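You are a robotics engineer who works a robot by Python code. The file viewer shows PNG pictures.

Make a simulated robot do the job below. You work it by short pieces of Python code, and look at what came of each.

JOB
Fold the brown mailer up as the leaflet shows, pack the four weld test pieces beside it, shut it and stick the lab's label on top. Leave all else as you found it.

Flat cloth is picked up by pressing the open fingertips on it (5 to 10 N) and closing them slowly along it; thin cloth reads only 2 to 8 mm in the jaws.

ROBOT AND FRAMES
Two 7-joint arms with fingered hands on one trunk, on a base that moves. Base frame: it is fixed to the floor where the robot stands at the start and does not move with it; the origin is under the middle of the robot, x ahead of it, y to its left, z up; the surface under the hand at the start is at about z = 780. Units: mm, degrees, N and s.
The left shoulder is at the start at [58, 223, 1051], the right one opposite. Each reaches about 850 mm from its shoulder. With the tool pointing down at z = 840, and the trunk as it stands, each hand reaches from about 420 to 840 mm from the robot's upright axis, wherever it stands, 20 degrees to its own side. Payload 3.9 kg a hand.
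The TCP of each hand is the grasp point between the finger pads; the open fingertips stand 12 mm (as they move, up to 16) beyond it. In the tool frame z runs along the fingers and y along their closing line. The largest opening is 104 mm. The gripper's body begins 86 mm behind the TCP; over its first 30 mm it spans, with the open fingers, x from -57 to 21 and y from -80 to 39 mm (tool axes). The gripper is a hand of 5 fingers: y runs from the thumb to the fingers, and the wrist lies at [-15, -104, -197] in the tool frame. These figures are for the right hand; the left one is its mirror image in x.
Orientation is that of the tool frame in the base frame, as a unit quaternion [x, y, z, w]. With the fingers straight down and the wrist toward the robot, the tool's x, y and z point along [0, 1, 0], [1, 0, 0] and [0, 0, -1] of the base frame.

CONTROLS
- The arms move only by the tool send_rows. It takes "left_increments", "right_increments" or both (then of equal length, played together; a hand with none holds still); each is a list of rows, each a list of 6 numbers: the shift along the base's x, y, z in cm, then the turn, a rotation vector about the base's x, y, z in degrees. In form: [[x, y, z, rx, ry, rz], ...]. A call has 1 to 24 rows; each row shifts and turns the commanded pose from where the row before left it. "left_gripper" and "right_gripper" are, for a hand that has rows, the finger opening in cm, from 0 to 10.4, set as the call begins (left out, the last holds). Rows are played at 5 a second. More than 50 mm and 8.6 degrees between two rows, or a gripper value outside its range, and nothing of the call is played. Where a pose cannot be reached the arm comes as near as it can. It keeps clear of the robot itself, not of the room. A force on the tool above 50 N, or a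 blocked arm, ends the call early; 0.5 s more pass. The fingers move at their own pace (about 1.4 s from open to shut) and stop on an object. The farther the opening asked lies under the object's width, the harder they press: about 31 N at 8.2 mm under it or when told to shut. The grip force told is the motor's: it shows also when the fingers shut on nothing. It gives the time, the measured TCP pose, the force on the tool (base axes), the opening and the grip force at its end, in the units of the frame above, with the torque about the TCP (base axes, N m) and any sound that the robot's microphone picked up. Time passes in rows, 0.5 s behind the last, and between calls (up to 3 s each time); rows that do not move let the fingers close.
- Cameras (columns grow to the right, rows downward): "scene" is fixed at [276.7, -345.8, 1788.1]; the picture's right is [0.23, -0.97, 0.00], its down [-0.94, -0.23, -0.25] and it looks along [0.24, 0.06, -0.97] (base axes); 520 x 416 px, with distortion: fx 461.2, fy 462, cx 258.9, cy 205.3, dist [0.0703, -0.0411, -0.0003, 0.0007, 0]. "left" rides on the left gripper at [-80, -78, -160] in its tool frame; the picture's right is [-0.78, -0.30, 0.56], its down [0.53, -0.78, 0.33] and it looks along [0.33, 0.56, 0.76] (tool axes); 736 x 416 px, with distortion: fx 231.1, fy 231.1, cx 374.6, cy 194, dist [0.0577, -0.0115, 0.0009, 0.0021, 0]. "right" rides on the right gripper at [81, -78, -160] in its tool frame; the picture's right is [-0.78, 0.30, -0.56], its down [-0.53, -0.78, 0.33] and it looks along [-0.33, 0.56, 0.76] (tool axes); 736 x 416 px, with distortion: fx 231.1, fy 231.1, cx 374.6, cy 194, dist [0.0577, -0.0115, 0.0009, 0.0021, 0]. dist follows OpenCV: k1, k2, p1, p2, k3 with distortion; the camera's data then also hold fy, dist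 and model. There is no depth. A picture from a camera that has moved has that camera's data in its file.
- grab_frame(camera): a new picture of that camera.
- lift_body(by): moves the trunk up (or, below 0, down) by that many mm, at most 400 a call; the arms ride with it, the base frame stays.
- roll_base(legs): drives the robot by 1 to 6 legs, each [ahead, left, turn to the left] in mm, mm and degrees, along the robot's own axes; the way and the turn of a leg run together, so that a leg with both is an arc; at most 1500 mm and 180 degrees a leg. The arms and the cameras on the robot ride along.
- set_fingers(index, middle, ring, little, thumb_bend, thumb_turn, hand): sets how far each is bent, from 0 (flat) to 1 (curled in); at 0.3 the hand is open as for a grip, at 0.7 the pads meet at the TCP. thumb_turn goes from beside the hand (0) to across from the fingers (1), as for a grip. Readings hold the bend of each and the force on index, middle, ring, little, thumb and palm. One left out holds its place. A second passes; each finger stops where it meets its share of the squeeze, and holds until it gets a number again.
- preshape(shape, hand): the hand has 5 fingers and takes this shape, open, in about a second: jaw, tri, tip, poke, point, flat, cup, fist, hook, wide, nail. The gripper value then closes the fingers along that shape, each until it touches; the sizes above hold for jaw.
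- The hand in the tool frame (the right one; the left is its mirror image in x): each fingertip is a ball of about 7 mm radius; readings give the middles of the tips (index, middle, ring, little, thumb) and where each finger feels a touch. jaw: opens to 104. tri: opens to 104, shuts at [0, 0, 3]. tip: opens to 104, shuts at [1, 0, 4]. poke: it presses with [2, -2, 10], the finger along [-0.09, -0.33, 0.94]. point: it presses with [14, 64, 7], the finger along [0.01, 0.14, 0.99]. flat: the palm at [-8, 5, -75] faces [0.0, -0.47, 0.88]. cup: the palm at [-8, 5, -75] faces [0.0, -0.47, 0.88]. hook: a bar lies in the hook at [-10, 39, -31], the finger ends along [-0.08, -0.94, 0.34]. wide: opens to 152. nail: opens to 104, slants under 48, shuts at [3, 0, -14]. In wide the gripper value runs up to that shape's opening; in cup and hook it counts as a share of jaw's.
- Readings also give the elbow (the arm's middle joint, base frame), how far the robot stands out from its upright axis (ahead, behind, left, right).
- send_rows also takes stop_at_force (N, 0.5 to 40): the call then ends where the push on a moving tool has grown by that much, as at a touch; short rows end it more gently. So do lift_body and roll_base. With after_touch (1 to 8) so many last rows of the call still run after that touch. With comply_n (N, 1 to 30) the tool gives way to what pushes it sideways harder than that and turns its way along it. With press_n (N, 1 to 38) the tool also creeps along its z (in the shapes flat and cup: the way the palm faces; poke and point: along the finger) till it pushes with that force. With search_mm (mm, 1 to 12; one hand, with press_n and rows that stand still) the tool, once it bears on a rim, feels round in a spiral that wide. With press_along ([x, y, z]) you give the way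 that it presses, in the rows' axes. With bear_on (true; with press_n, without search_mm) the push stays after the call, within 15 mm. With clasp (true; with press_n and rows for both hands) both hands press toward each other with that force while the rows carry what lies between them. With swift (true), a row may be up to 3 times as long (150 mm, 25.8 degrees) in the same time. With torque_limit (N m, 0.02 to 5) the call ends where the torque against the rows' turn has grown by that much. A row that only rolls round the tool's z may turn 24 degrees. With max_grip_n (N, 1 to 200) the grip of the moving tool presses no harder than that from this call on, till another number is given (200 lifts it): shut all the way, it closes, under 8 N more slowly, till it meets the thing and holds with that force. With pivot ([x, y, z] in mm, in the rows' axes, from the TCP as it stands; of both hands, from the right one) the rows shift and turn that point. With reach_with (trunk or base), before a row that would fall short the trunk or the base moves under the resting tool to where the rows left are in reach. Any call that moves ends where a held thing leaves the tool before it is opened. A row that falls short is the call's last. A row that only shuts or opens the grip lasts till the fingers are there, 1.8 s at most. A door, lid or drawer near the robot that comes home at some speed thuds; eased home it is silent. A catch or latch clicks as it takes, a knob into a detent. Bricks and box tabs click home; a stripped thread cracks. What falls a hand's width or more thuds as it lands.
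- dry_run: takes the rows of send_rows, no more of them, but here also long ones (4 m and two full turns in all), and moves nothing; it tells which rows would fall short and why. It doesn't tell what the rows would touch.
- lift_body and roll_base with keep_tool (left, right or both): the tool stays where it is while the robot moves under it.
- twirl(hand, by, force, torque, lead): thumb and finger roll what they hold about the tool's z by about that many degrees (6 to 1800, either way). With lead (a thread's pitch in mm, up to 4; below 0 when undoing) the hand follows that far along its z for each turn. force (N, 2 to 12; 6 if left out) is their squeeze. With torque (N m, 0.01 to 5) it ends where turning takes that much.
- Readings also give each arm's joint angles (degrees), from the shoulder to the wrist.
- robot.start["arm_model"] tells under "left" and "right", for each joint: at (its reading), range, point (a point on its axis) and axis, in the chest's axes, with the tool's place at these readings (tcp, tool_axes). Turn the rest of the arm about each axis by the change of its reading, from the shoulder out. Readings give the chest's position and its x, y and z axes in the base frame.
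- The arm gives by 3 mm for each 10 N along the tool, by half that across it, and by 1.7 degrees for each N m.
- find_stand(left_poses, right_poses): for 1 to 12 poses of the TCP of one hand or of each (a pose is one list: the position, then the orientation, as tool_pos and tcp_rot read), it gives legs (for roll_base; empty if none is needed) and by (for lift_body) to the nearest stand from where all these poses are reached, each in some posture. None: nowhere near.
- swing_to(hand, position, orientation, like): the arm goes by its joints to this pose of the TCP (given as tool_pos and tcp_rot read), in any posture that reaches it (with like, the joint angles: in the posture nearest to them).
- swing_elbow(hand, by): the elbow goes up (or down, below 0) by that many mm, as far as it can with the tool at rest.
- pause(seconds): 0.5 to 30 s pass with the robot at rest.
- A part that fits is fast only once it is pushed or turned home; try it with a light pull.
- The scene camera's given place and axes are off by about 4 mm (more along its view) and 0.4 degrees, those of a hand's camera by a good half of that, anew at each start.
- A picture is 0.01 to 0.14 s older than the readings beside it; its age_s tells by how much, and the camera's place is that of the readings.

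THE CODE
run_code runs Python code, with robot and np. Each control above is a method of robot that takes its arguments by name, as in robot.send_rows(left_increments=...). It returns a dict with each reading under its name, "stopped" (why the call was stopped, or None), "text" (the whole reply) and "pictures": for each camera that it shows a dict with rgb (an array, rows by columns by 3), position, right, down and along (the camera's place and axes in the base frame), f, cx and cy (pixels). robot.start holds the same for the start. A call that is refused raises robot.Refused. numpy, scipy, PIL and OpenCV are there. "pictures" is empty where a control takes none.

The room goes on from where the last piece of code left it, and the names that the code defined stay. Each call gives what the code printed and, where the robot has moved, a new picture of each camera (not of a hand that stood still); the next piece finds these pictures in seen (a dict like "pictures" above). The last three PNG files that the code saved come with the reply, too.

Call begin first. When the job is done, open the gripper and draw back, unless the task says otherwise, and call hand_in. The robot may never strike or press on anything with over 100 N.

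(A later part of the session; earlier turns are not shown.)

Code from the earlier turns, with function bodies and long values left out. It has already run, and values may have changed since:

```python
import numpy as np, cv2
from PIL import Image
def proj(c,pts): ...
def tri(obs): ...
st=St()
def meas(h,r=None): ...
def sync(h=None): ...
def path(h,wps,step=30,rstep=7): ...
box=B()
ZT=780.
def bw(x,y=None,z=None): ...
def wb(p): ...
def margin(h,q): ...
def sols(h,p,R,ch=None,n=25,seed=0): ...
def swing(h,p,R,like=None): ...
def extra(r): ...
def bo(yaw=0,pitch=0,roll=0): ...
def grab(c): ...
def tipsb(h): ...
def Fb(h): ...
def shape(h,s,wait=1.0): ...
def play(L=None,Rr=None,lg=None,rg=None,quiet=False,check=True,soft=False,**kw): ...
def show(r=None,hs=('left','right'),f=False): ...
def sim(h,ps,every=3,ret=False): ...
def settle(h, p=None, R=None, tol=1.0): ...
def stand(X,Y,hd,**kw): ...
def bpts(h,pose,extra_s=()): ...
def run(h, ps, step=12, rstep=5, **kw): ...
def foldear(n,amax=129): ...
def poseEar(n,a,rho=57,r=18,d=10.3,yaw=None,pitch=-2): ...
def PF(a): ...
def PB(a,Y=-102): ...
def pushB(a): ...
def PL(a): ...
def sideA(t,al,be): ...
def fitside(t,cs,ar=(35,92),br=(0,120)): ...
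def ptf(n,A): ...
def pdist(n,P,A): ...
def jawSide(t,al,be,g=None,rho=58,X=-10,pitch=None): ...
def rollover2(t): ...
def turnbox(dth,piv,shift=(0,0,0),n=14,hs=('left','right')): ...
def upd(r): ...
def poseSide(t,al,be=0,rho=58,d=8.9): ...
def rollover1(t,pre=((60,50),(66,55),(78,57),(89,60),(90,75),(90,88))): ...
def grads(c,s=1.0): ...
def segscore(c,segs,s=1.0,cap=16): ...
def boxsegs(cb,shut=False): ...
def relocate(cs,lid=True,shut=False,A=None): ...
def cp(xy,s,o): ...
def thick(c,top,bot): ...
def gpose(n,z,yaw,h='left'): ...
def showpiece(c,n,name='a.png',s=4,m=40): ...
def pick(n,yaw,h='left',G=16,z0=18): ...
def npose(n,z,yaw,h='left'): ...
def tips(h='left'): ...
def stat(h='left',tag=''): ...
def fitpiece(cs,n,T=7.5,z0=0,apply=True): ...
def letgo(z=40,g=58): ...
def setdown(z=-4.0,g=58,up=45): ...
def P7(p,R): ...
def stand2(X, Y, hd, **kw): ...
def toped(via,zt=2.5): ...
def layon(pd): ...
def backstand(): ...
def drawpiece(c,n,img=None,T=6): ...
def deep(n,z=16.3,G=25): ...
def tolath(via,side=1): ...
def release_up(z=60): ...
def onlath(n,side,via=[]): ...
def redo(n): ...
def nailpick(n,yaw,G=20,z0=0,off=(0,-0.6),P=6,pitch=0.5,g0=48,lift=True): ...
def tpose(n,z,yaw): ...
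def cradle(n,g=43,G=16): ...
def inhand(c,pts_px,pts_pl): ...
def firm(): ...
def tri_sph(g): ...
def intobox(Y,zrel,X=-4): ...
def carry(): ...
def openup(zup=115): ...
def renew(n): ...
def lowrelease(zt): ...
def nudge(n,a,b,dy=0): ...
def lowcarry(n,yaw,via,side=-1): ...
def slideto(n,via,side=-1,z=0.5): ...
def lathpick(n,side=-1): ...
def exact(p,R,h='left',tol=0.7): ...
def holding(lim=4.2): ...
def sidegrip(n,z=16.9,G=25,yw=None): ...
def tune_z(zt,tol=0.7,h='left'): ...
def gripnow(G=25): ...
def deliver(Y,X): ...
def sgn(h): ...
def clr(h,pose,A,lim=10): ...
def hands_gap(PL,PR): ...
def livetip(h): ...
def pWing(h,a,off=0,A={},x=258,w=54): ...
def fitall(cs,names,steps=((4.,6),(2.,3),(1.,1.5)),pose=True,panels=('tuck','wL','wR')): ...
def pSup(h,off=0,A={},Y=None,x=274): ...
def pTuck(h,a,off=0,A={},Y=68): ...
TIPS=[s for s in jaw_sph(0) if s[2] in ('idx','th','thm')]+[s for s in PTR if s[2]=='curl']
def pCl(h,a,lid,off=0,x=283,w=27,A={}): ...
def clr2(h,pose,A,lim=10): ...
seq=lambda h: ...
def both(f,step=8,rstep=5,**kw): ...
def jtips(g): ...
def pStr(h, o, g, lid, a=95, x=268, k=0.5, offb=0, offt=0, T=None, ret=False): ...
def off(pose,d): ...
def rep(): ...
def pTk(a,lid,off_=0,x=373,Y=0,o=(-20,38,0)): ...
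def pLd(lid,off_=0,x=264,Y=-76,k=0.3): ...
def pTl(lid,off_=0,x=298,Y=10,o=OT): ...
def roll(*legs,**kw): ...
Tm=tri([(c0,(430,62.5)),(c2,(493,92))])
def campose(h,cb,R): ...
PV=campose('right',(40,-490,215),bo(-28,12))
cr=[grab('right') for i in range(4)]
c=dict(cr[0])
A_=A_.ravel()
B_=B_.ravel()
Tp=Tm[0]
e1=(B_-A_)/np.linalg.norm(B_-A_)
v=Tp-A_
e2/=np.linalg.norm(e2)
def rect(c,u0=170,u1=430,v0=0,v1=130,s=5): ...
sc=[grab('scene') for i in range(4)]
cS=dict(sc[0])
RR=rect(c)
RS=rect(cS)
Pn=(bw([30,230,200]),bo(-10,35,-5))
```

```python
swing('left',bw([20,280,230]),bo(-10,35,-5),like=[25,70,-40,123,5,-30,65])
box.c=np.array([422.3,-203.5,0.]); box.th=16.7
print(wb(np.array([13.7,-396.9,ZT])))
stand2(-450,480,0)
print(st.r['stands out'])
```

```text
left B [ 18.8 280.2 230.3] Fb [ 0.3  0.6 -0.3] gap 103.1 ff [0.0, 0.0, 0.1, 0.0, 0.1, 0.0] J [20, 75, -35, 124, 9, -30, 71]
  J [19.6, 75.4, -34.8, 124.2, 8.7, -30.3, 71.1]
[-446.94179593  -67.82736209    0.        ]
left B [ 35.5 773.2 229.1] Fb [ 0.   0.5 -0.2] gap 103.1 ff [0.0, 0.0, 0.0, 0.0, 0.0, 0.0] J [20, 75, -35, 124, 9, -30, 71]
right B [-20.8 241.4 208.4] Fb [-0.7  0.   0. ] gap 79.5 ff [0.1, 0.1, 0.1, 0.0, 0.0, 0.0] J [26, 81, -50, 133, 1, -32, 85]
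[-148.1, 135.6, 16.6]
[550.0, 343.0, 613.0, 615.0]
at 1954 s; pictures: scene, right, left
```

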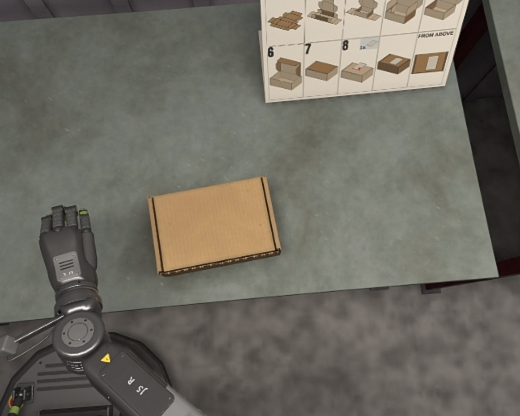

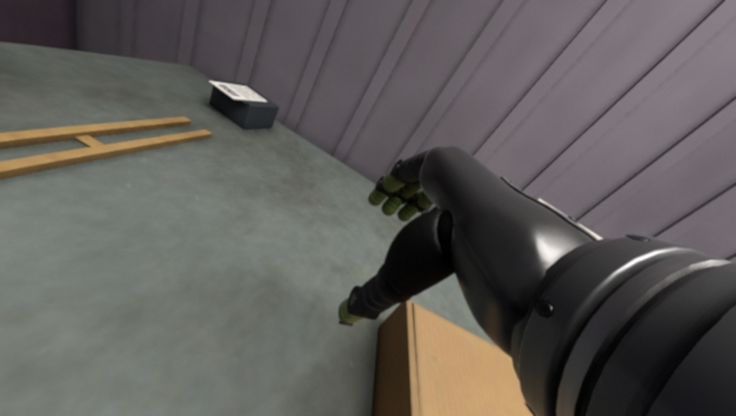

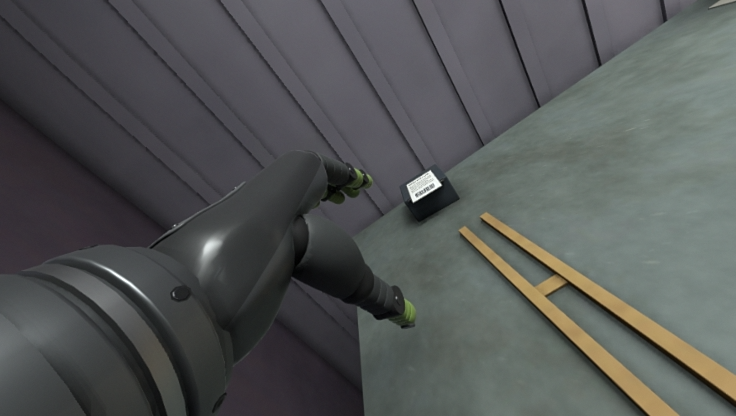

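```python
stand(-385,500,0)
V=[grab('left'),grab('right')]
ps=path('left',[(bw([270,740,140]),bo(0,35))],25,7); sim('left',ps,every=5)
ps=path('left',[(bw([300,690,80]),bo(0,60)),(bw([375,690,70]),bo(0,60))],25,7); sim('left',ps,every=5)
print(st.r['trunk travel left (down, up)'])
```

```text
left B [100.7 785.4 230.3] Fb [-0.3  0.5  0.4] gap 103.1 ff [0.0, 0.0, 0.0, 0.1, 0.0, 0.1] J [20, 75, -35, 124, 9, -30, 71]
right B [ 44.5 252.8 208.9] Fb [-0.5  0.1 -1.2] gap 79.5 ff [0.0, 0.0, 0.0, 0.1, 0.0, 0.0] J [26, 81, -50, 133, 1, -32, 85]
[-85.0, 164.0, 16.8]
  l 0 [ 24  69 -38 120  10 -34  66] err 0.0 0.0 elb [-308. 1025.  332.] wr [-69. 839. 320.]
  l 5 [ 35  44 -44  97   1 -39  58] err 0.0 0.0 elb [-224.  943.  251.] wr [ 30. 779. 264.]
  l 7 [ 38  35 -44  85  -5 -38  58] err 0.0 0.0 elb [-194.  901.  235.] wr [ 71. 755. 242.]
  l 0 [ 20  68 -36 121   4 -32  69] err 0.0 0.0 elb [-314. 1024.  325.] wr [-75. 838. 310.]
  l 5 [ 18  36 -31  98 -29 -25  70] err 0.0 0.0 elb [-275.  908.  191.] wr [ -5. 772. 201.]
  l 10 [ 30 -17  33  56 -68  26  37] err 0.0 0.0 elb [-204.  636.  178.] wr [ 77. 705.  88.]
  l 14 [ 51 -13  61  25 -74  35  16] err 23.3 1.2 elb [-118.  668.  247.] wr [145. 700. 100.]
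[-339.0, 53.0]
at 1956 s; pictures: scene, right, left
```

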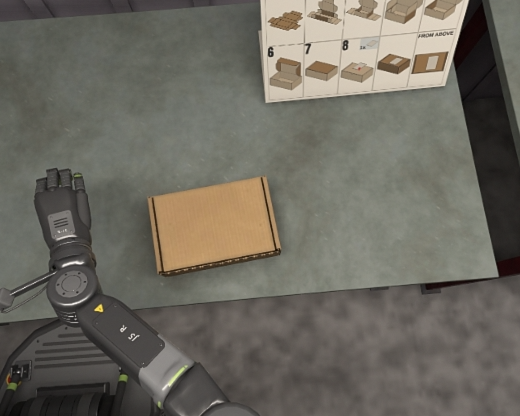

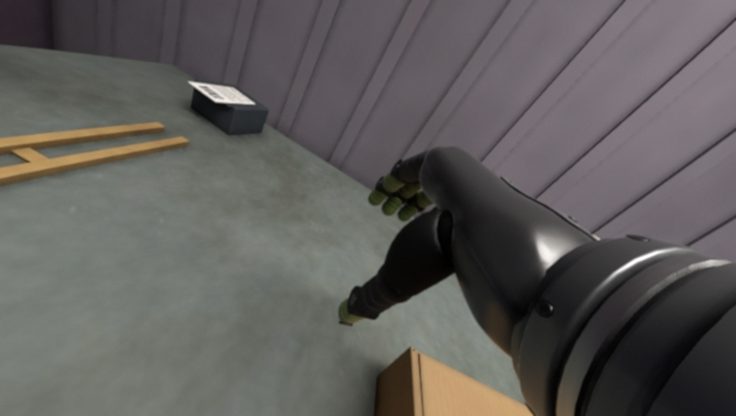

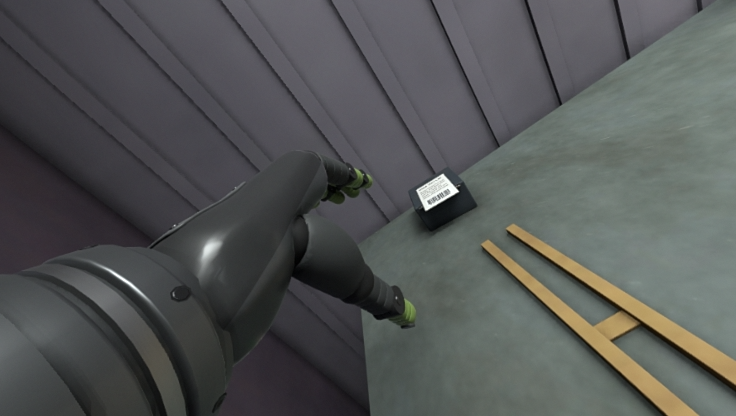

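```python
r=upd(robot.lift_body(by=-120,keep_tool='both')); extra(r); sync(); show()
V=[]
for P in [(bw([330,760,170]),bo(0,20)),(bw([280,790,110]),bo(-15,40)),(bw([260,680,110]),bo(15,35))]:
    run('left',[P],step=25,rstep=6); upd(robot.pause(seconds=0.5)); V.append(grab('left'))
ims=[]
for c in V:
    u=proj(c,bw(420,690,50))[0]; x0=int(np.clip(u[0]-110,0,516)); y0=int(np.clip(u[1]-100,0,216)); c['o']=(x0,y0); print(c['o'])
    ims.append(cv2.resize(c['rgb'][y0:y0+200,x0:x0+220],None,fx=4,fy=4,interpolation=cv2.INTER_CUBIC))
for i,m in enumerate(ims): Image.fromarray(m).save('v%d.png'%i)
```

```text
left B [ 99.9 785.  231.8] Fb [-0.   0.3 -0.2] gap 103.1 ff [0.0, 0.0, 0.1, 0.0, 0.1, 0.1] J [36, 87, -26, 134, 38, -38, 61]
right B [ 44.8 252.2 210.2] Fb [ 0.9  0.2 -0.2] gap 79.5 ff [0.0, 0.1, 0.0, 0.0, 0.0, 0.1] J [45, 93, -39, 143, 37, -38, 71]
left B [331.4 760.2 167. ] Fb [-0.  -0.1  0.7] gap 103.1 ff [0.0, 0.0, 0.0, 0.1, 0.0, 0.1] J [70, 35, -45, 79, 34, -62, 31]
left B [283.9 790.6 110.2] Fb [-1.2  0.5 -0.2] gap 103.1 ff [0.1, 0.1, 0.0, 0.0, 0.0, 0.1] J [47, 52, -41, 92, 34, -22, 29]
left B [264.3 677.5 107.2] Fb [ 0.5 -0.3 -0.5] gap 103.1 ff [0.0, 0.1, 0.0, 0.0, 0.0, 0.1] J [42, 18, -34, 101, -18, -72, 50]
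  off cmd left [ 4.9 -1.1 -2.8] 0.2
(359, 101)
(339, 84)
(312, 87)
at 1965 s; pictures: scene, left, v0.png, v1.png, v2.png
```

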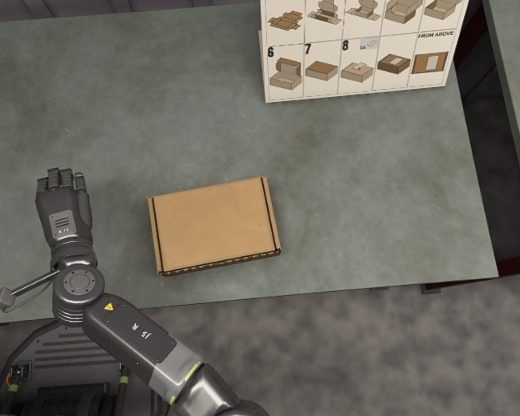

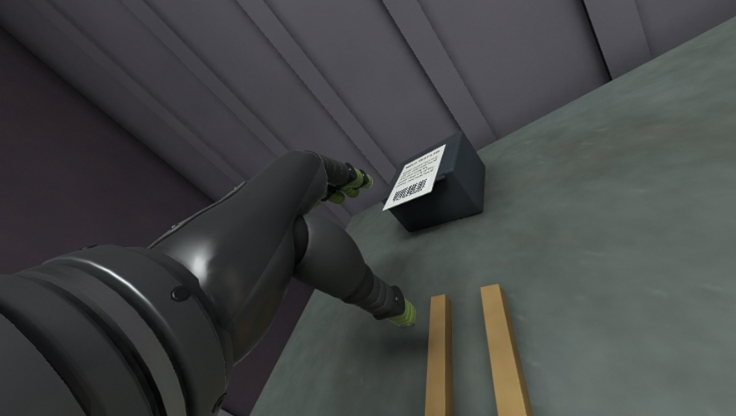

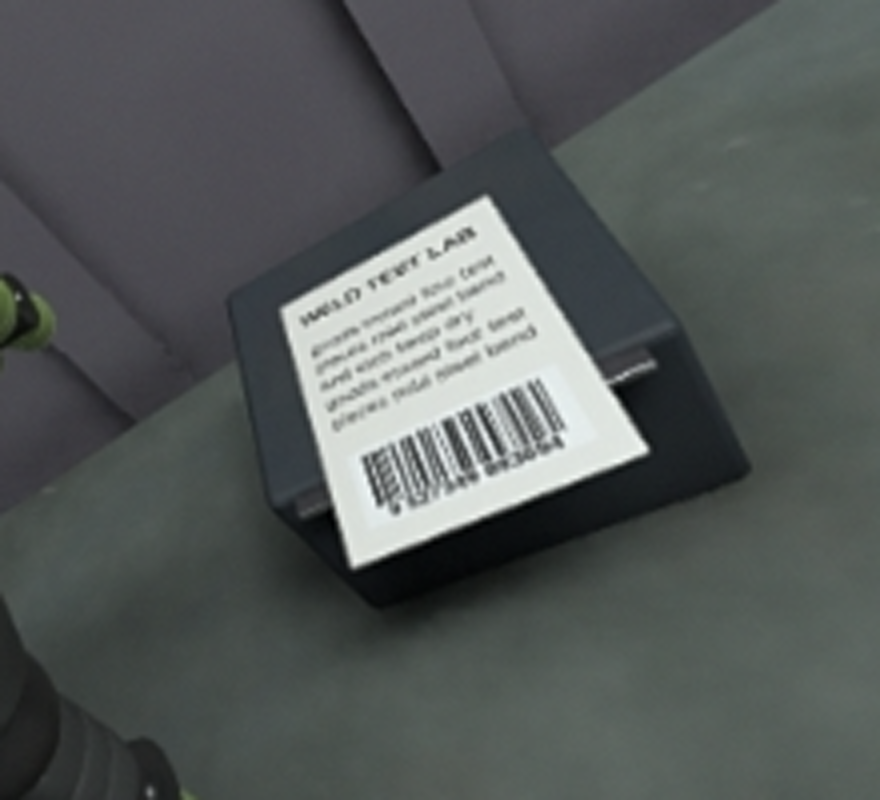

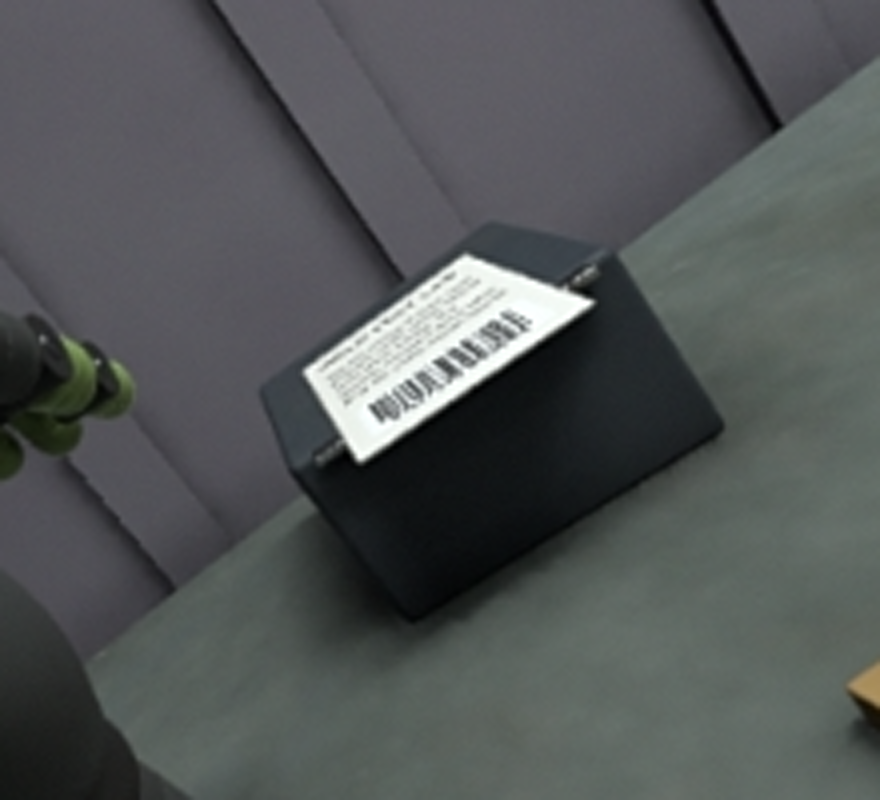

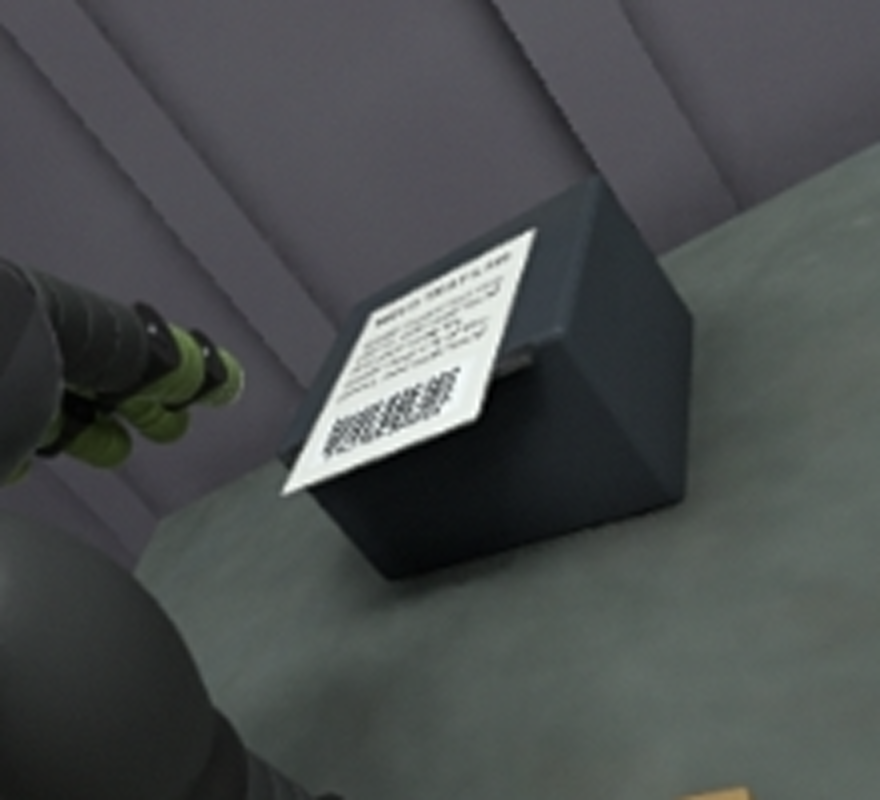

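```python
obs={'nearL':[(352,569),(359,465),(281,495)],'nearR':[(650,451),(597,300),(479,419)],'farR':[(488,194),(467,253),(537,228)],'farL':[(279,309),(303,370),None],
 'dTopNR':[(680,322),(611,250),(566,334)],'dTopNL':[(271,507),(292,470),(279,455)],'dBotNR':[(752,468),(724,431),(686,500)],'dBotNL':[(378,609),(413,621),(390,581)],'dTopFR':[(528,124),(492,221),(598,175)],'barR':[(656,366),(600,271),(534,358)],'barL':[(299,518),(316,462),None]}
LB={}
for k,v in obs.items():
    p,e=tri([(c,cp(u,4,c['o'])) for c,u in zip(V,v) if u is not None]); LB[k]=p; print(k,np.round(wb(p),1),e)
print('w',np.linalg.norm(LB['nearL']-LB['nearR']),np.linalg.norm(LB['farL']-LB['farR']),'l',np.linalg.norm(LB['nearL']-LB['farL']),np.linalg.norm(LB['nearR']-LB['farR']))
```

```text
nearL [363.1 731.4  73.7] [array([ 0., -0.]), array([-0.1, -0.1]), array([0.1, 0.1])]
nearR [354.3 654.7  73.8] [array([ 0.9, -0.2]), array([-0.2,  0.6]), array([-0.4, -0.3])]
farR [467.1 641.3  74.5] [array([ 0.5, -0.2]), array([-0.2,  0.2]), array([-0.2, -0. ])]
farL [474.7 717.8  75.5] [array([ 0.3, -0. ]), array([-0.2,  0. ])]
dTopNR [386.3 630.4  70.6] [array([-0. ,  0.4]), array([0.3, 0.3]), array([-0.1, -0.8])]
dTopNL [399.1 747.2  71.2] [array([ 0.3, -0.4]), array([0.1, 0.3]), array([-0.3,  0. ])]
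dBotNR [387.7 630.4  -1.9] [array([-0.5,  0.3]), array([ 0.2, -0.2]), array([ 0.2, -0.1])]
dBotNL [3.986e+02 7.463e+02 4.000e-01] [array([ 0.2, -0.3]), array([0. , 0.2]), array([-0.2,  0.1])]
dTopFR [489.8 618.5  72.4] [array([-0.3,  0.2]), array([ 0.1, -0.1]), array([ 0.1, -0. ])]
barR [377.9 640.3  71. ] [array([ 0.8, -0.6]), array([-0.3,  0.3]), array([-0.4,  0.3])]
barL [387.8 739.9  73.1] [array([ 0.2, -0. ]), array([-0.2,  0. ])]
w 77.20586647214488 76.86519841692109 l 112.51699871886261 113.59226980466389
at 1965 s; pictures: none, as the robot has not moved
```

```python
nm_=(LB['nearL']+LB['nearR'])/2; fm_=(LB['farL']+LB['farR'])/2; d=fm_-nm_
box.c=np.array([nm_[0],nm_[1],0.]); box.th=float(np.degrees(np.arctan2(d[1],d[0]))); LABC,LABTH=box.c.copy(),box.th; print(box.c,box.th)
run('left',[(bw([-90,0,110]),bo(0,45))],step=20,rstep=6)
shape('left','tip',0.5)
for gq in (0,10,20,36):
    play(L=[st.cmd['left']]*8,lg=gq,max_grip_n=10,quiet=True,check=False); print(gq,st.r['left_finger_gap'],st.r['left_fingertips'],st.r['left_bend'])
for pit in (55,62):
    P=(bw([15,0,74]),bo(0,pit)); Pb,rr,nm=bpts('left',P,TIPS); i=np.argmin(Pb[:,2]-rr); print(pit,'lowest',nm[i],np.round(Pb[i]),rr[i])
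    ps=path('left',[(bw([-40,0,74]),bo(0,pit)),P],20,7); sim('left',ps,every=4)
print(wb(np.r_[st.r['robot x, y, heading'][:2],ZT]))
```

```text
[566.71500044 563.35930746   0.        ] 9.859878738817134
left B [-88.   -0.7 106.4] Fb [ 0.1  0.2 -0.8] gap 103.1 ff [0.1, 0.0, 0.0, 0.0, 0.0, 0.1] J [38, 34, -32, 101, -3, -39, 46]
  off cmd left [ 2.1 -0.3 -3.6] 0.2
0 0.1 [[-3.1, -1.6, 1.9], [9.2, -2.9, -57.9], [24.9, -6.5, -63.4], [36.4, -5.6, -70.2], [5.4, -3.4, 0.7]] [0.71, 1.0, 1.0, 1.0, 0.7, 1.0]
10 8.4 [[-0.2, 10.6, 4.8], [9.2, -3.4, -47.3], [24.7, -7.3, -55.2], [36.3, -8.6, -62.4], [0.0, -13.4, 2.7]] [0.66, 0.93, 0.95, 0.96, 0.67, 1.0]
20 18.3 [[-0.6, 16.4, 3.8], [9.2, -3.4, -47.3], [24.7, -7.3, -55.2], [36.3, -8.6, -62.4], [0.0, -18.5, 3.1]] [0.62, 0.93, 0.95, 0.96, 0.63, 1.0]
36 35.2 [[1.0, 25.0, 4.2], [9.2, -3.4, -47.3], [24.7, -7.3, -55.2], [36.3, -8.6, -62.4], [-0.7, -26.1, 3.0]] [0.55, 0.93, 0.95, 0.96, 0.56, 1.0]
55 lowest wrist [-206.   15.  102.] 50.0
  l 0 [ 37  32 -31  98  -7 -34  47] err 0.0 0.0 elb [-564.  128.   82.] wr [-293.   15.  157.]
  l 4 [ 37  19 -24  79 -24 -15  51] err 0.0 0.0 elb [-539.   66.   60.] wr [-243.   15.  102.]
  l 6 [ 43  15 -23  68 -26 -10  50] err 0.0 0.0 elb [-507.   48.   75.] wr [-206.   15.  102.]
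62 lowest wrist [-208.   15.   75.] 50.0
  l 0 [ 35  31 -30  98 -10 -32  48] err 0.0 0.0 elb [-568.  123.   77.] wr [-295.   15.  151.]
  l 4 [ 33  10 -11  76 -37  -2  51] err 0.0 0.0 elb [-546.   19.   39.] wr [-245.   15.   74.]
  l 6 [ 40   6  -8  64 -39   3  49] err 0.0 0.0 elb [-510.   -0.   57.] wr [-208.   15.   74.]
[-710.67185855 -281.82713446    0.        ]
at 1980 s; pictures: scene, left
```

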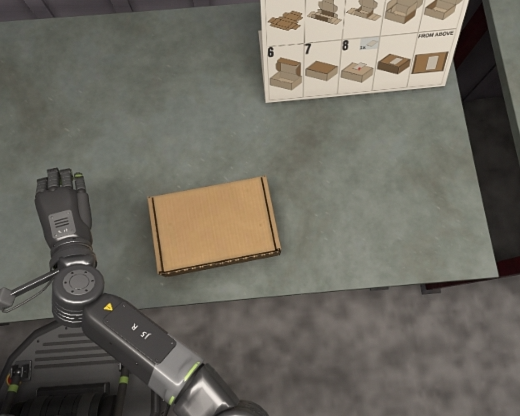

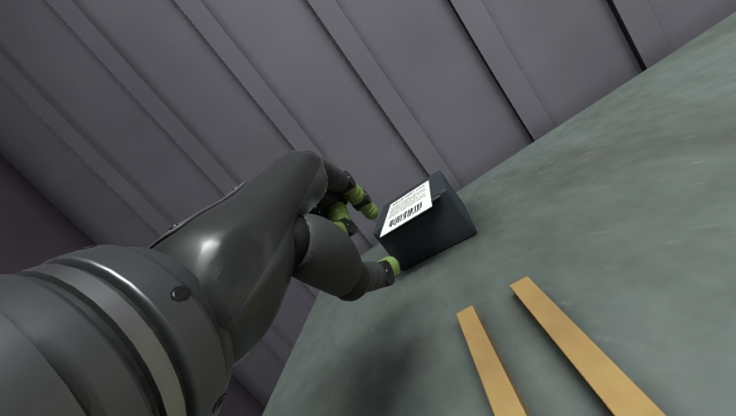

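```python
r=upd(robot.lift_body(by=65,keep_tool='both')); extra(r); sync()
shape('left','tri',0.5)
for gq in (10,4,1,0,36):
    play(L=[st.cmd['left']]*8,lg=gq,max_grip_n=8,quiet=True,check=False); print(gq,st.r['left_finger_gap'],st.r['left_fingertips'],st.r['left_bend'],st.r['left_finger forces'])
show()
for pit in (55,62):
    P=(bw([15,0,74]),bo(0,pit))
    ps=path('left',[(bw([-40,0,74]),bo(0,pit)),P],20,7); sim('left',ps,every=3)
print(wb(st.r['left_elbow']))
```

```text
10 11.2 [[-8.9, 11.8, 4.6], [9.5, 12.7, 2.6], [24.7, -7.3, -55.2], [36.7, -7.8, -61.3], [-0.1, -12.5, 2.9]] [0.66, 0.66, 0.95, 0.96, 0.66, 1.0] [0.1, 0.0, 0.1, 0.0, 0.0, 0.0]
4 3.3 [[-9.1, 8.7, 4.4], [9.1, 9.0, 3.7], [24.7, -7.3, -55.2], [35.9, -7.5, -62.3], [0.6, -9.8, 2.6]] [0.68, 0.69, 0.95, 0.96, 0.69, 1.0] [0.1, 0.0, 0.0, 0.1, 0.1, 0.0]
1 0.0 [[-8.7, 5.1, 3.5], [9.0, 3.9, 4.2], [24.9, -6.0, -64.7], [37.1, -5.4, -70.0], [-0.5, -3.2, 3.4]] [0.7, 0.71, 1.0, 1.0, 0.7, 1.0] [0.0, 0.1, 0.0, 0.0, 0.0, 0.1]
0 0.0 [[-8.6, 4.0, 4.0], [9.0, 3.9, 4.2], [24.6, -5.2, -65.2], [37.1, -5.4, -70.0], [0.0, -2.7, 1.9]] [0.71, 0.71, 1.0, 1.0, 0.7, 1.0] [0.0, 0.0, 0.1, 0.0, 0.1, 0.0]
36 34.2 [[-9.6, 25.7, 4.7], [9.4, 25.4, 4.1], [25.6, -6.6, -54.2], [35.7, -8.5, -61.7], [0.2, -26.9, 2.8]] [0.56, 0.56, 0.95, 0.96, 0.57, 1.0] [0.1, 0.0, 0.0, 0.1, 0.0, 0.1]
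left B [-87.8  -1.6 107.8] Fb [ 0.2  0.1 -0.3] gap 34.2 ff [0.1, 0.0, 0.0, 0.1, 0.0, 0.1] J [31, 29, -32, 90, -12, -28, 50]
right B [-259.  -474.8  208.2] Fb [0.5 0.2 0. ] gap 79.5 ff [0.0, 0.0, 0.1, 0.0, 0.0, 0.0] J [36, 87, -48, 138, 17, -35, 79]
  l 0 [ 30  24 -28  84 -20 -20  52] err 0.0 0.0 elb [-582.   86.  124.] wr [-289.   13.  149.]
  l 3 [ 33   8 -11  62 -38   1  50] err 0.0 0.0 elb [-546.    6.  115.] wr [-243.   15.  102.]
  l 5 [ 41   3  -4  48 -41   8  45] err 0.0 0.0 elb [-505.  -17.  141.] wr [-206.   15.  102.]
  l 0 [ 28  22 -25  83 -24 -17  53] err 0.0 0.0 elb [-586.   74.  116.] wr [-291.   13.  141.]
  l 3 [ 32  -2   7  57 -47  17  43] err 0.0 0.0 elb [-540.  -42.  112.] wr [-245.   15.   74.]
  l 5 [ 42  -4  14  41 -46  23  34] err 0.0 0.0 elb [-496.  -47.  147.] wr [-208.   15.   74.]
[-587.06831264  109.89299962  139.2       ]
at 2001 s; pictures: scene
```

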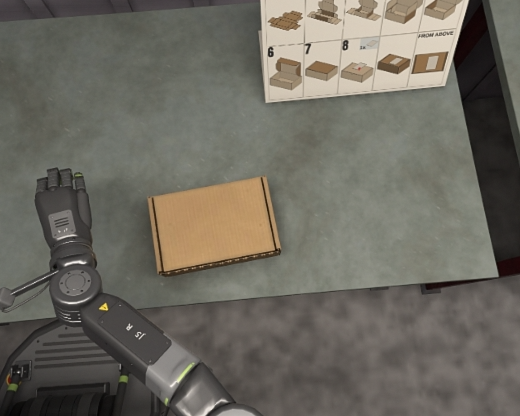

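```python
RL=bo(0,60)
run('left',[(bw([-50,0,85]),RL),(bw([-22,0,76]),RL)],step=12,rstep=4); settle('left')
print('elbow',np.round(wb(st.r['left_elbow'])),tipsb('left')[[0,1,4]])
c=grab('left'); V.append(c)
im=cv2.resize(c['rgb'][130:330,300:540],None,fx=4,fy=4,interpolation=cv2.INTER_CUBIC)
def mark(im,c,P,o,s,col=(255,0,0)):
    for u in proj(c,P): cv2.circle(im,tuple(np.round((u-o+0.5)*s-0.5).astype(int).tolist()),4,col,1)
mark(im,c,[LB[k] for k in LB],np.array([300,130]),4)
p,R=meas('left'); mark(im,c,np.array(st.r['left_fingertips'])[[0,1,4]]@R.T+p,np.array([300,130]),4,(0,255,255))
Image.fromarray(im).save('l.png')
```

```text
left B [-23.2  -1.3  78.6] Fb [-0.5 -1.2  0.3] gap 34.2 ff [0.0, 0.1, 0.0, 0.0, 0.0, 0.0] J [32, 3, -2, 61, -40, 10, 43]
elbow [-544.  -26.  114.] [[ -5.2  -8.5  95. ]
 [ -5.9  10.5  95. ]
 [-33.    1.3  50.3]]
at 2005 s; pictures: scene, left, l.png
```

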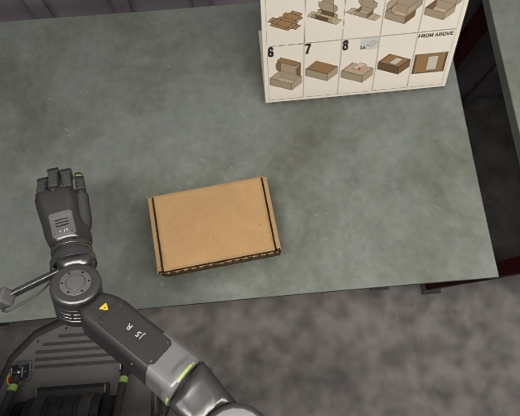

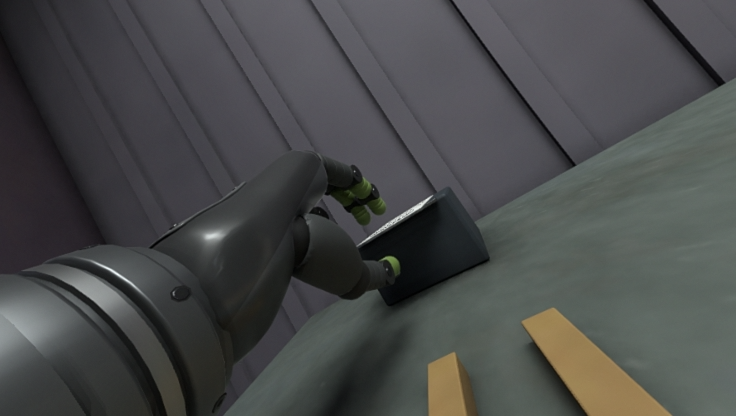

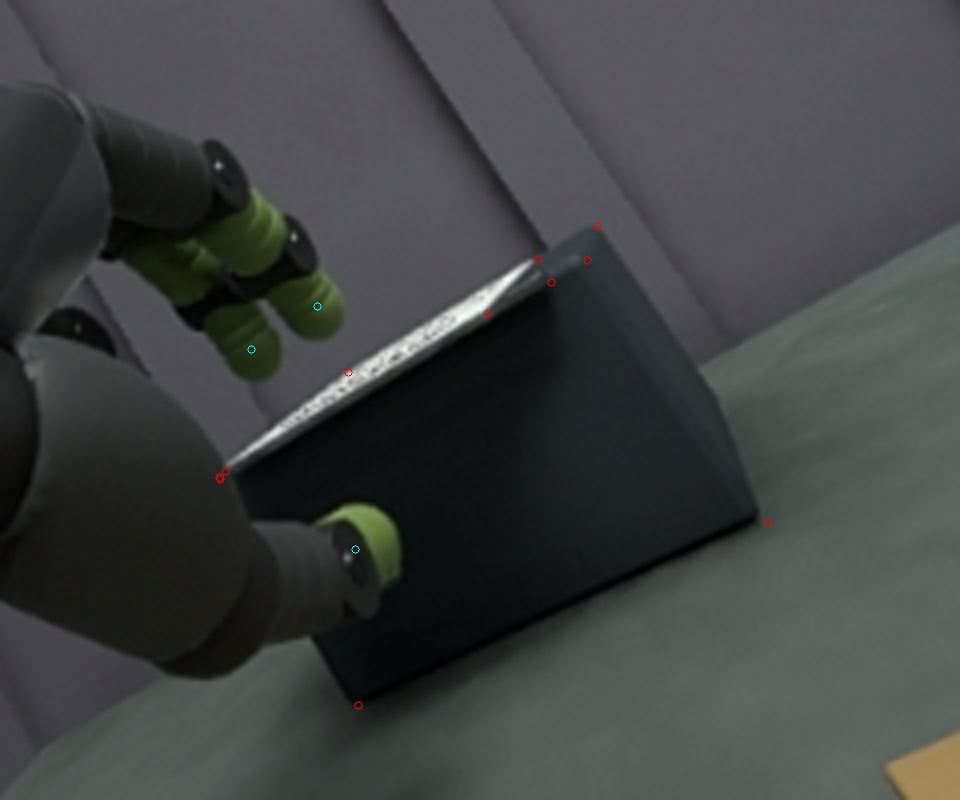

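```python
run('left',[(bw([14,0,76]),RL)],step=4,stop_at_force=3)
settle('left'); tune_z(76,0.9); show(hs=('left',)); print(tipsb('left')[[0,1,4]])
def lview(name='l.png',crop=(280,110,560,330),s=4):
    c=grab('left'); x0,y0,x1,y1=crop; Image.fromarray(cv2.resize(c['rgb'][y0:y1,x0:x1],None,fx=s,fy=s,interpolation=cv2.INTER_CUBIC)).save(name); return c
sync('left')
play(L=[st.cmd['left']]*5,lg=12,max_grip_n=8,quiet=True,check=False); print(tipsb('left')[[0,1,4]],st.r['left_finger forces'])
c=lview()
```

```text
left B [13.9  2.  76.5] Fb [ 0.2 -0.1  0.5] gap 34.2 ff [0.1, 0.1, 0.1, 0.0, 0.0, 0.0] J [41, -1, 7, 44, -41, 19, 36]
75.5 
left B [13.7  2.  75.5] Fb [-0.2 -1.  -0.1] gap 34.2 ff [0.0, 0.1, 0.0, 0.0, 0.0, 0.0] J [41, -1, 7, 44, -41, 19, 36]
[[30.5 -7.6 95.5]
 [29.9 11.4 95.5]
 [ 2.8  2.2 50.8]]
[[23.4 -5.6 84.5]
 [23.8 10.6 84.9]
 [ 9.7  2.1 62.1]] [0.0, 0.0, 0.0, 0.1, 0.0, 0.0]
at 2010 s; pictures: scene, left, l.png
```

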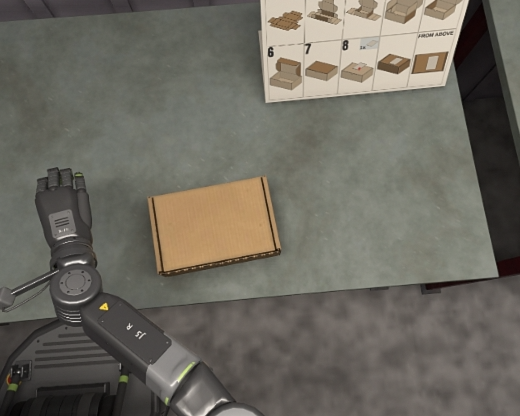

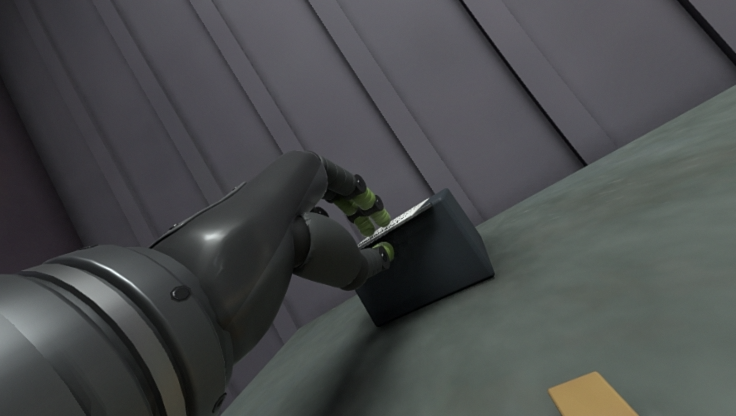

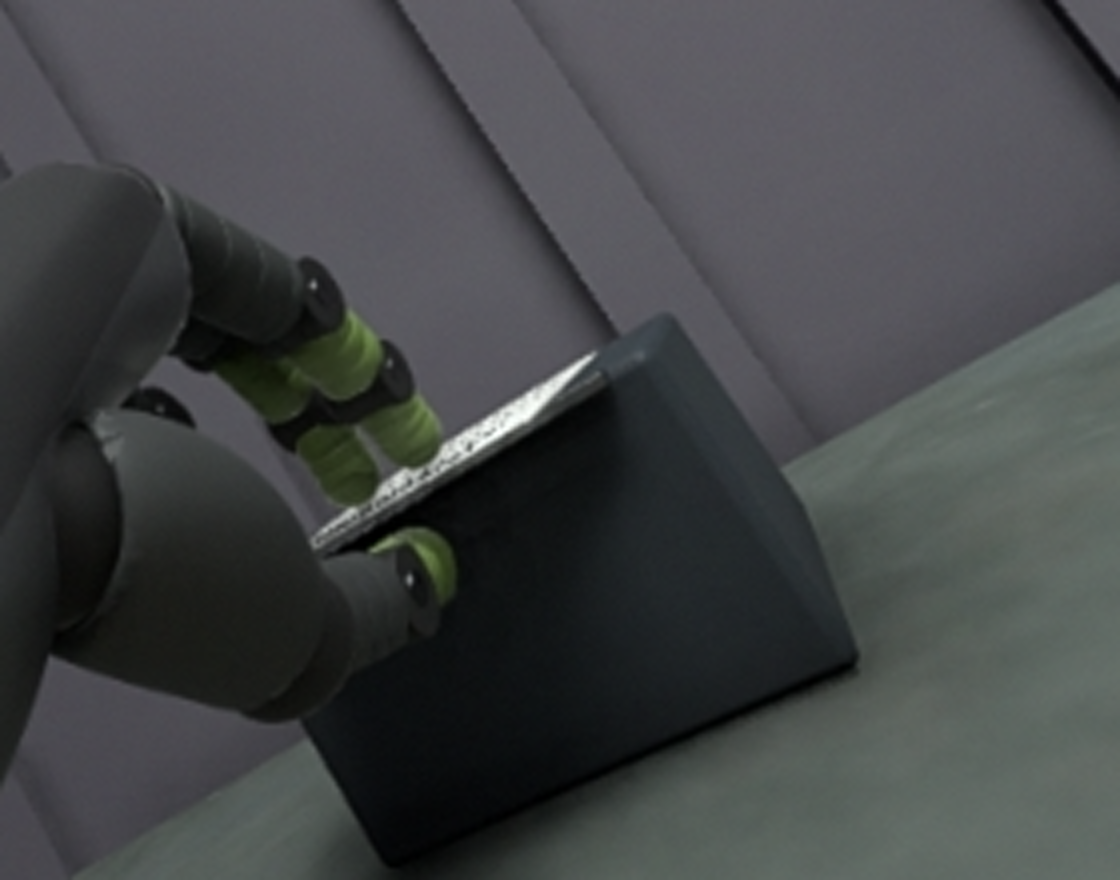

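```python
r=play(L=[st.cmd['left']]*8,lg=0,max_grip_n=8,check=False,soft=True); print(tipsb('left')[[0,1,4]],st.r['left_fingertips'],st.r['left_gripper_force'])
upd(robot.pause(seconds=1)); show(hs=('left',))
c=lview()
```

```text
left B [15.1  2.3 77. ] Fb [2.7 0.  3.1] gap 2.8 ff [5.0, 5.2, 0.0, 0.0, 7.7, 0.0] J [41, -1, 7, 44, -41, 19, 35]
   touchB [[23.1, -6.8, 77.5], [27.1, 7.9, 77.3], None, None, [1.4, 1.7, 76.7]]
[[22.9 -6.9 82.2]
 [22.9 10.8 82.8]
 [13.9  2.5 69.8]] [[-9.2, 8.3, 4.3], [8.5, 8.9, 3.9], [24.7, -6.1, -64.0], [36.2, -7.1, -69.5], [0.2, -6.9, 2.5]] 8.2
left B [15.1  2.3 77. ] Fb [2.8 1.  2.9] gap 2.8 ff [5.0, 5.2, 0.0, 0.1, 7.7, 0.0] J [41, -1, 7, 44, -41, 19, 35]
   touchB [[23.5, -6.7, 77.6], [26.7, 7.8, 76.9], None, None, [0.8, 0.2, 76.4]]
at 2014 s; pictures: scene, left, l.png
```

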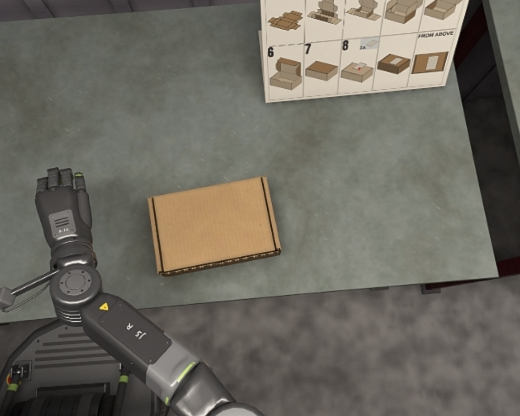

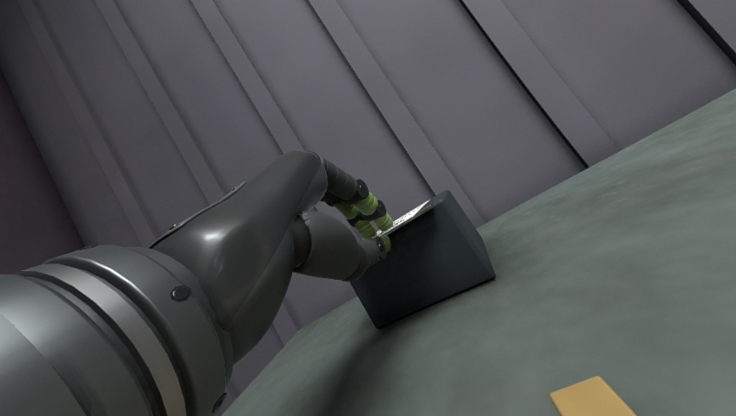

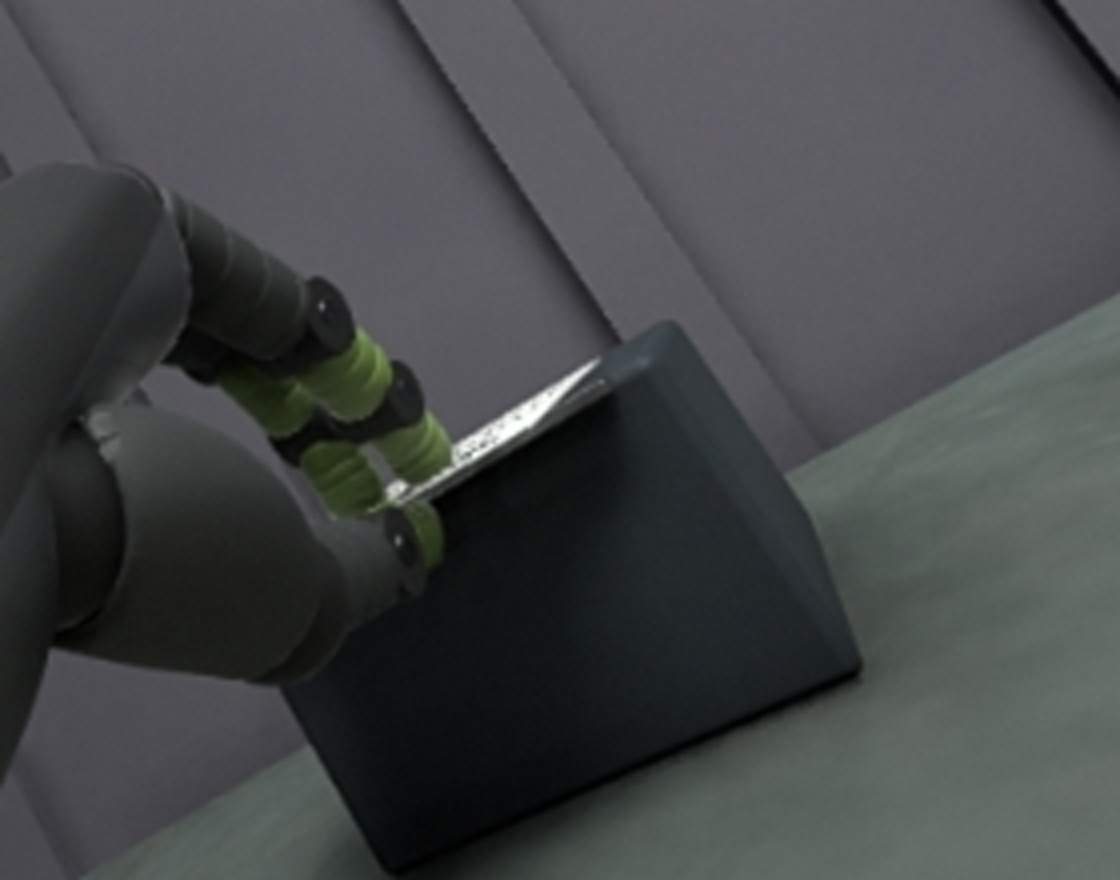

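```python
sync('left'); P0=st.cmd['left']
def lst(): 
    p,R=meas('left'); print(np.round(wb(p),1),'F',Fb('left'),'ff',st.r['left_finger forces'],'gap',st.r['left_finger_gap'],[None if t is None else np.round(t,1).tolist() for t in st.r.get('left_touch',[])])
for dz in (3,6,9):
    r=run('left',[off(P0,[-dz*0.2,0,dz])],step=1.5,quiet=True,stop_at_force=8); lst()
    if r['stopped']: break
c=lview()
```

```text
[12.8 -0.8 78.6] F [0.8 0.7 1.1] ff [4.5, 4.6, 0.1, 0.0, 7.3, 0.0] gap 2.8 [[-9.0, 3.1, 5.3], [7.1, 4.4, 8.5], None, None, [-1.3, -5.3, -11.8]]
[14.6  0.1 81. ] F [0.2 0.4 2. ] ff [4.5, 3.6, 0.0, 0.0, 6.7, 0.1] gap 2.9 [[-9.4, 3.1, 6.3], [7.9, 4.2, 9.3], None, None, [-0.9, -5.2, -10.6]]
[13.5 -0.1 84.4] F [ 0.1 -0.4  1.4] ff [5.1, 2.6, 0.1, 0.1, 6.3, 0.0] gap 0.2 [[-8.7, 1.9, 5.9], [7.9, 3.0, 7.5], None, None, [-0.1, -5.8, -11.5]]
at 2017 s; pictures: scene, left, l.png
```

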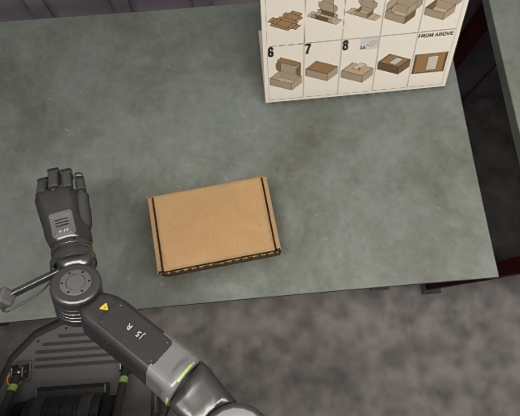

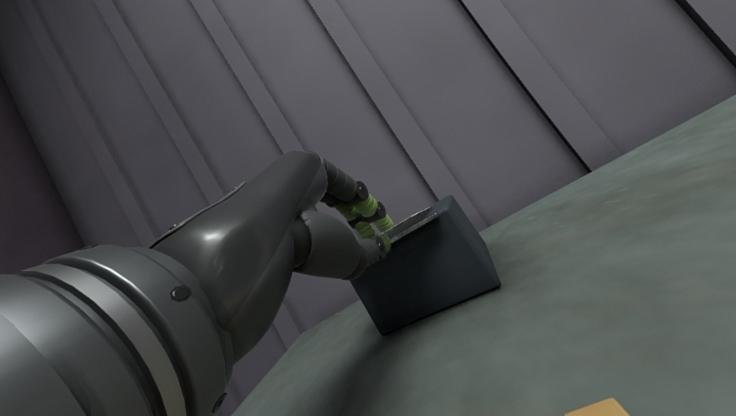

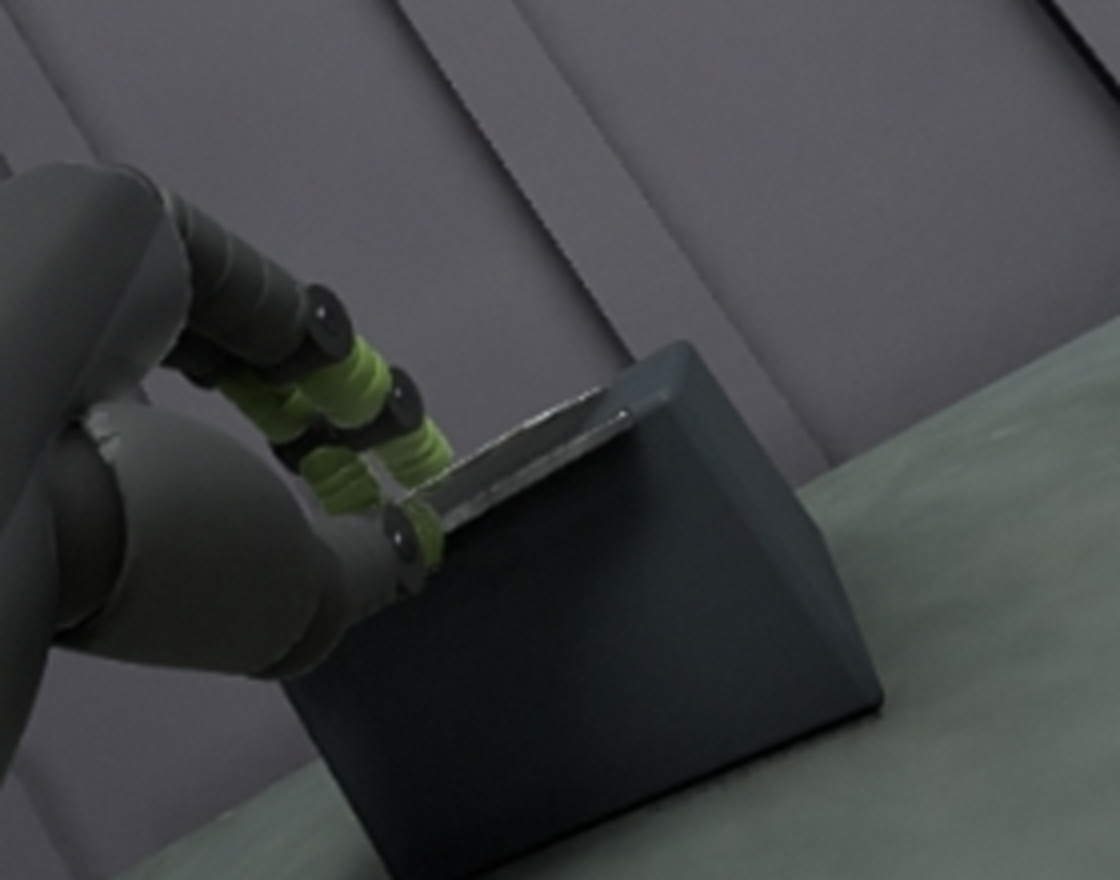

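```python
for dx,dz in ((-1,16),(1,26),(4,38),(7,52),(7,70)):
    r=run('left',[off(P0,[dx,0,dz])],step=2,quiet=True,stop_at_force=6); lst()
    if r['stopped']: break
c=lview(crop=(280,110,600,380),s=3)
```

```text
[14.5  0.7 90.7] F [-0.  -0.1  1.1] ff [4.1, 2.1, 0.1, 0.0, 5.3, 0.0] gap 0.0 [[-8.0, 1.6, 6.5], [8.4, 0.6, 4.9], None, None, [0.4, -3.3, -6.5]]
[ 15.5   0.7 101.7] F [0.  0.  0.5] ff [3.6, 2.1, 0.0, 0.0, 5.4, 0.1] gap 0.3 [[-9.3, 0.4, 4.4], [9.3, 0.3, 4.8], None, None, [0.1, -0.3, 1.4]]
[ 20.5   0.2 114.6] F [ 0.6 -0.2 -0.2] ff [3.3, 2.3, 0.1, 0.0, 5.3, 0.0] gap 0.3 [[-7.8, 0.0, 3.9], [8.6, 1.2, 4.5], None, None, [0.3, -1.0, 0.8]]
[ 21.9   1.2 128.7] F [ 0.9 -0.6 -0.5] ff [3.3, 2.5, 0.0, 0.0, 5.7, 0.0] gap 0.0 [[-8.1, -0.7, 2.8], [9.2, 0.7, 3.0], None, None, [-1.1, 0.9, 1.7]]
[ 22.7   0.4 145.9] F [ 0.2 -0.5 -0.2] ff [3.3, 2.7, 0.0, 0.0, 6.1, 0.1] gap 0.0 [[-7.9, -0.3, 2.8], [8.9, 1.1, 2.7], None, None, [-1.4, 0.4, 1.9]]
at 2026 s; pictures: scene, left, l.png
```

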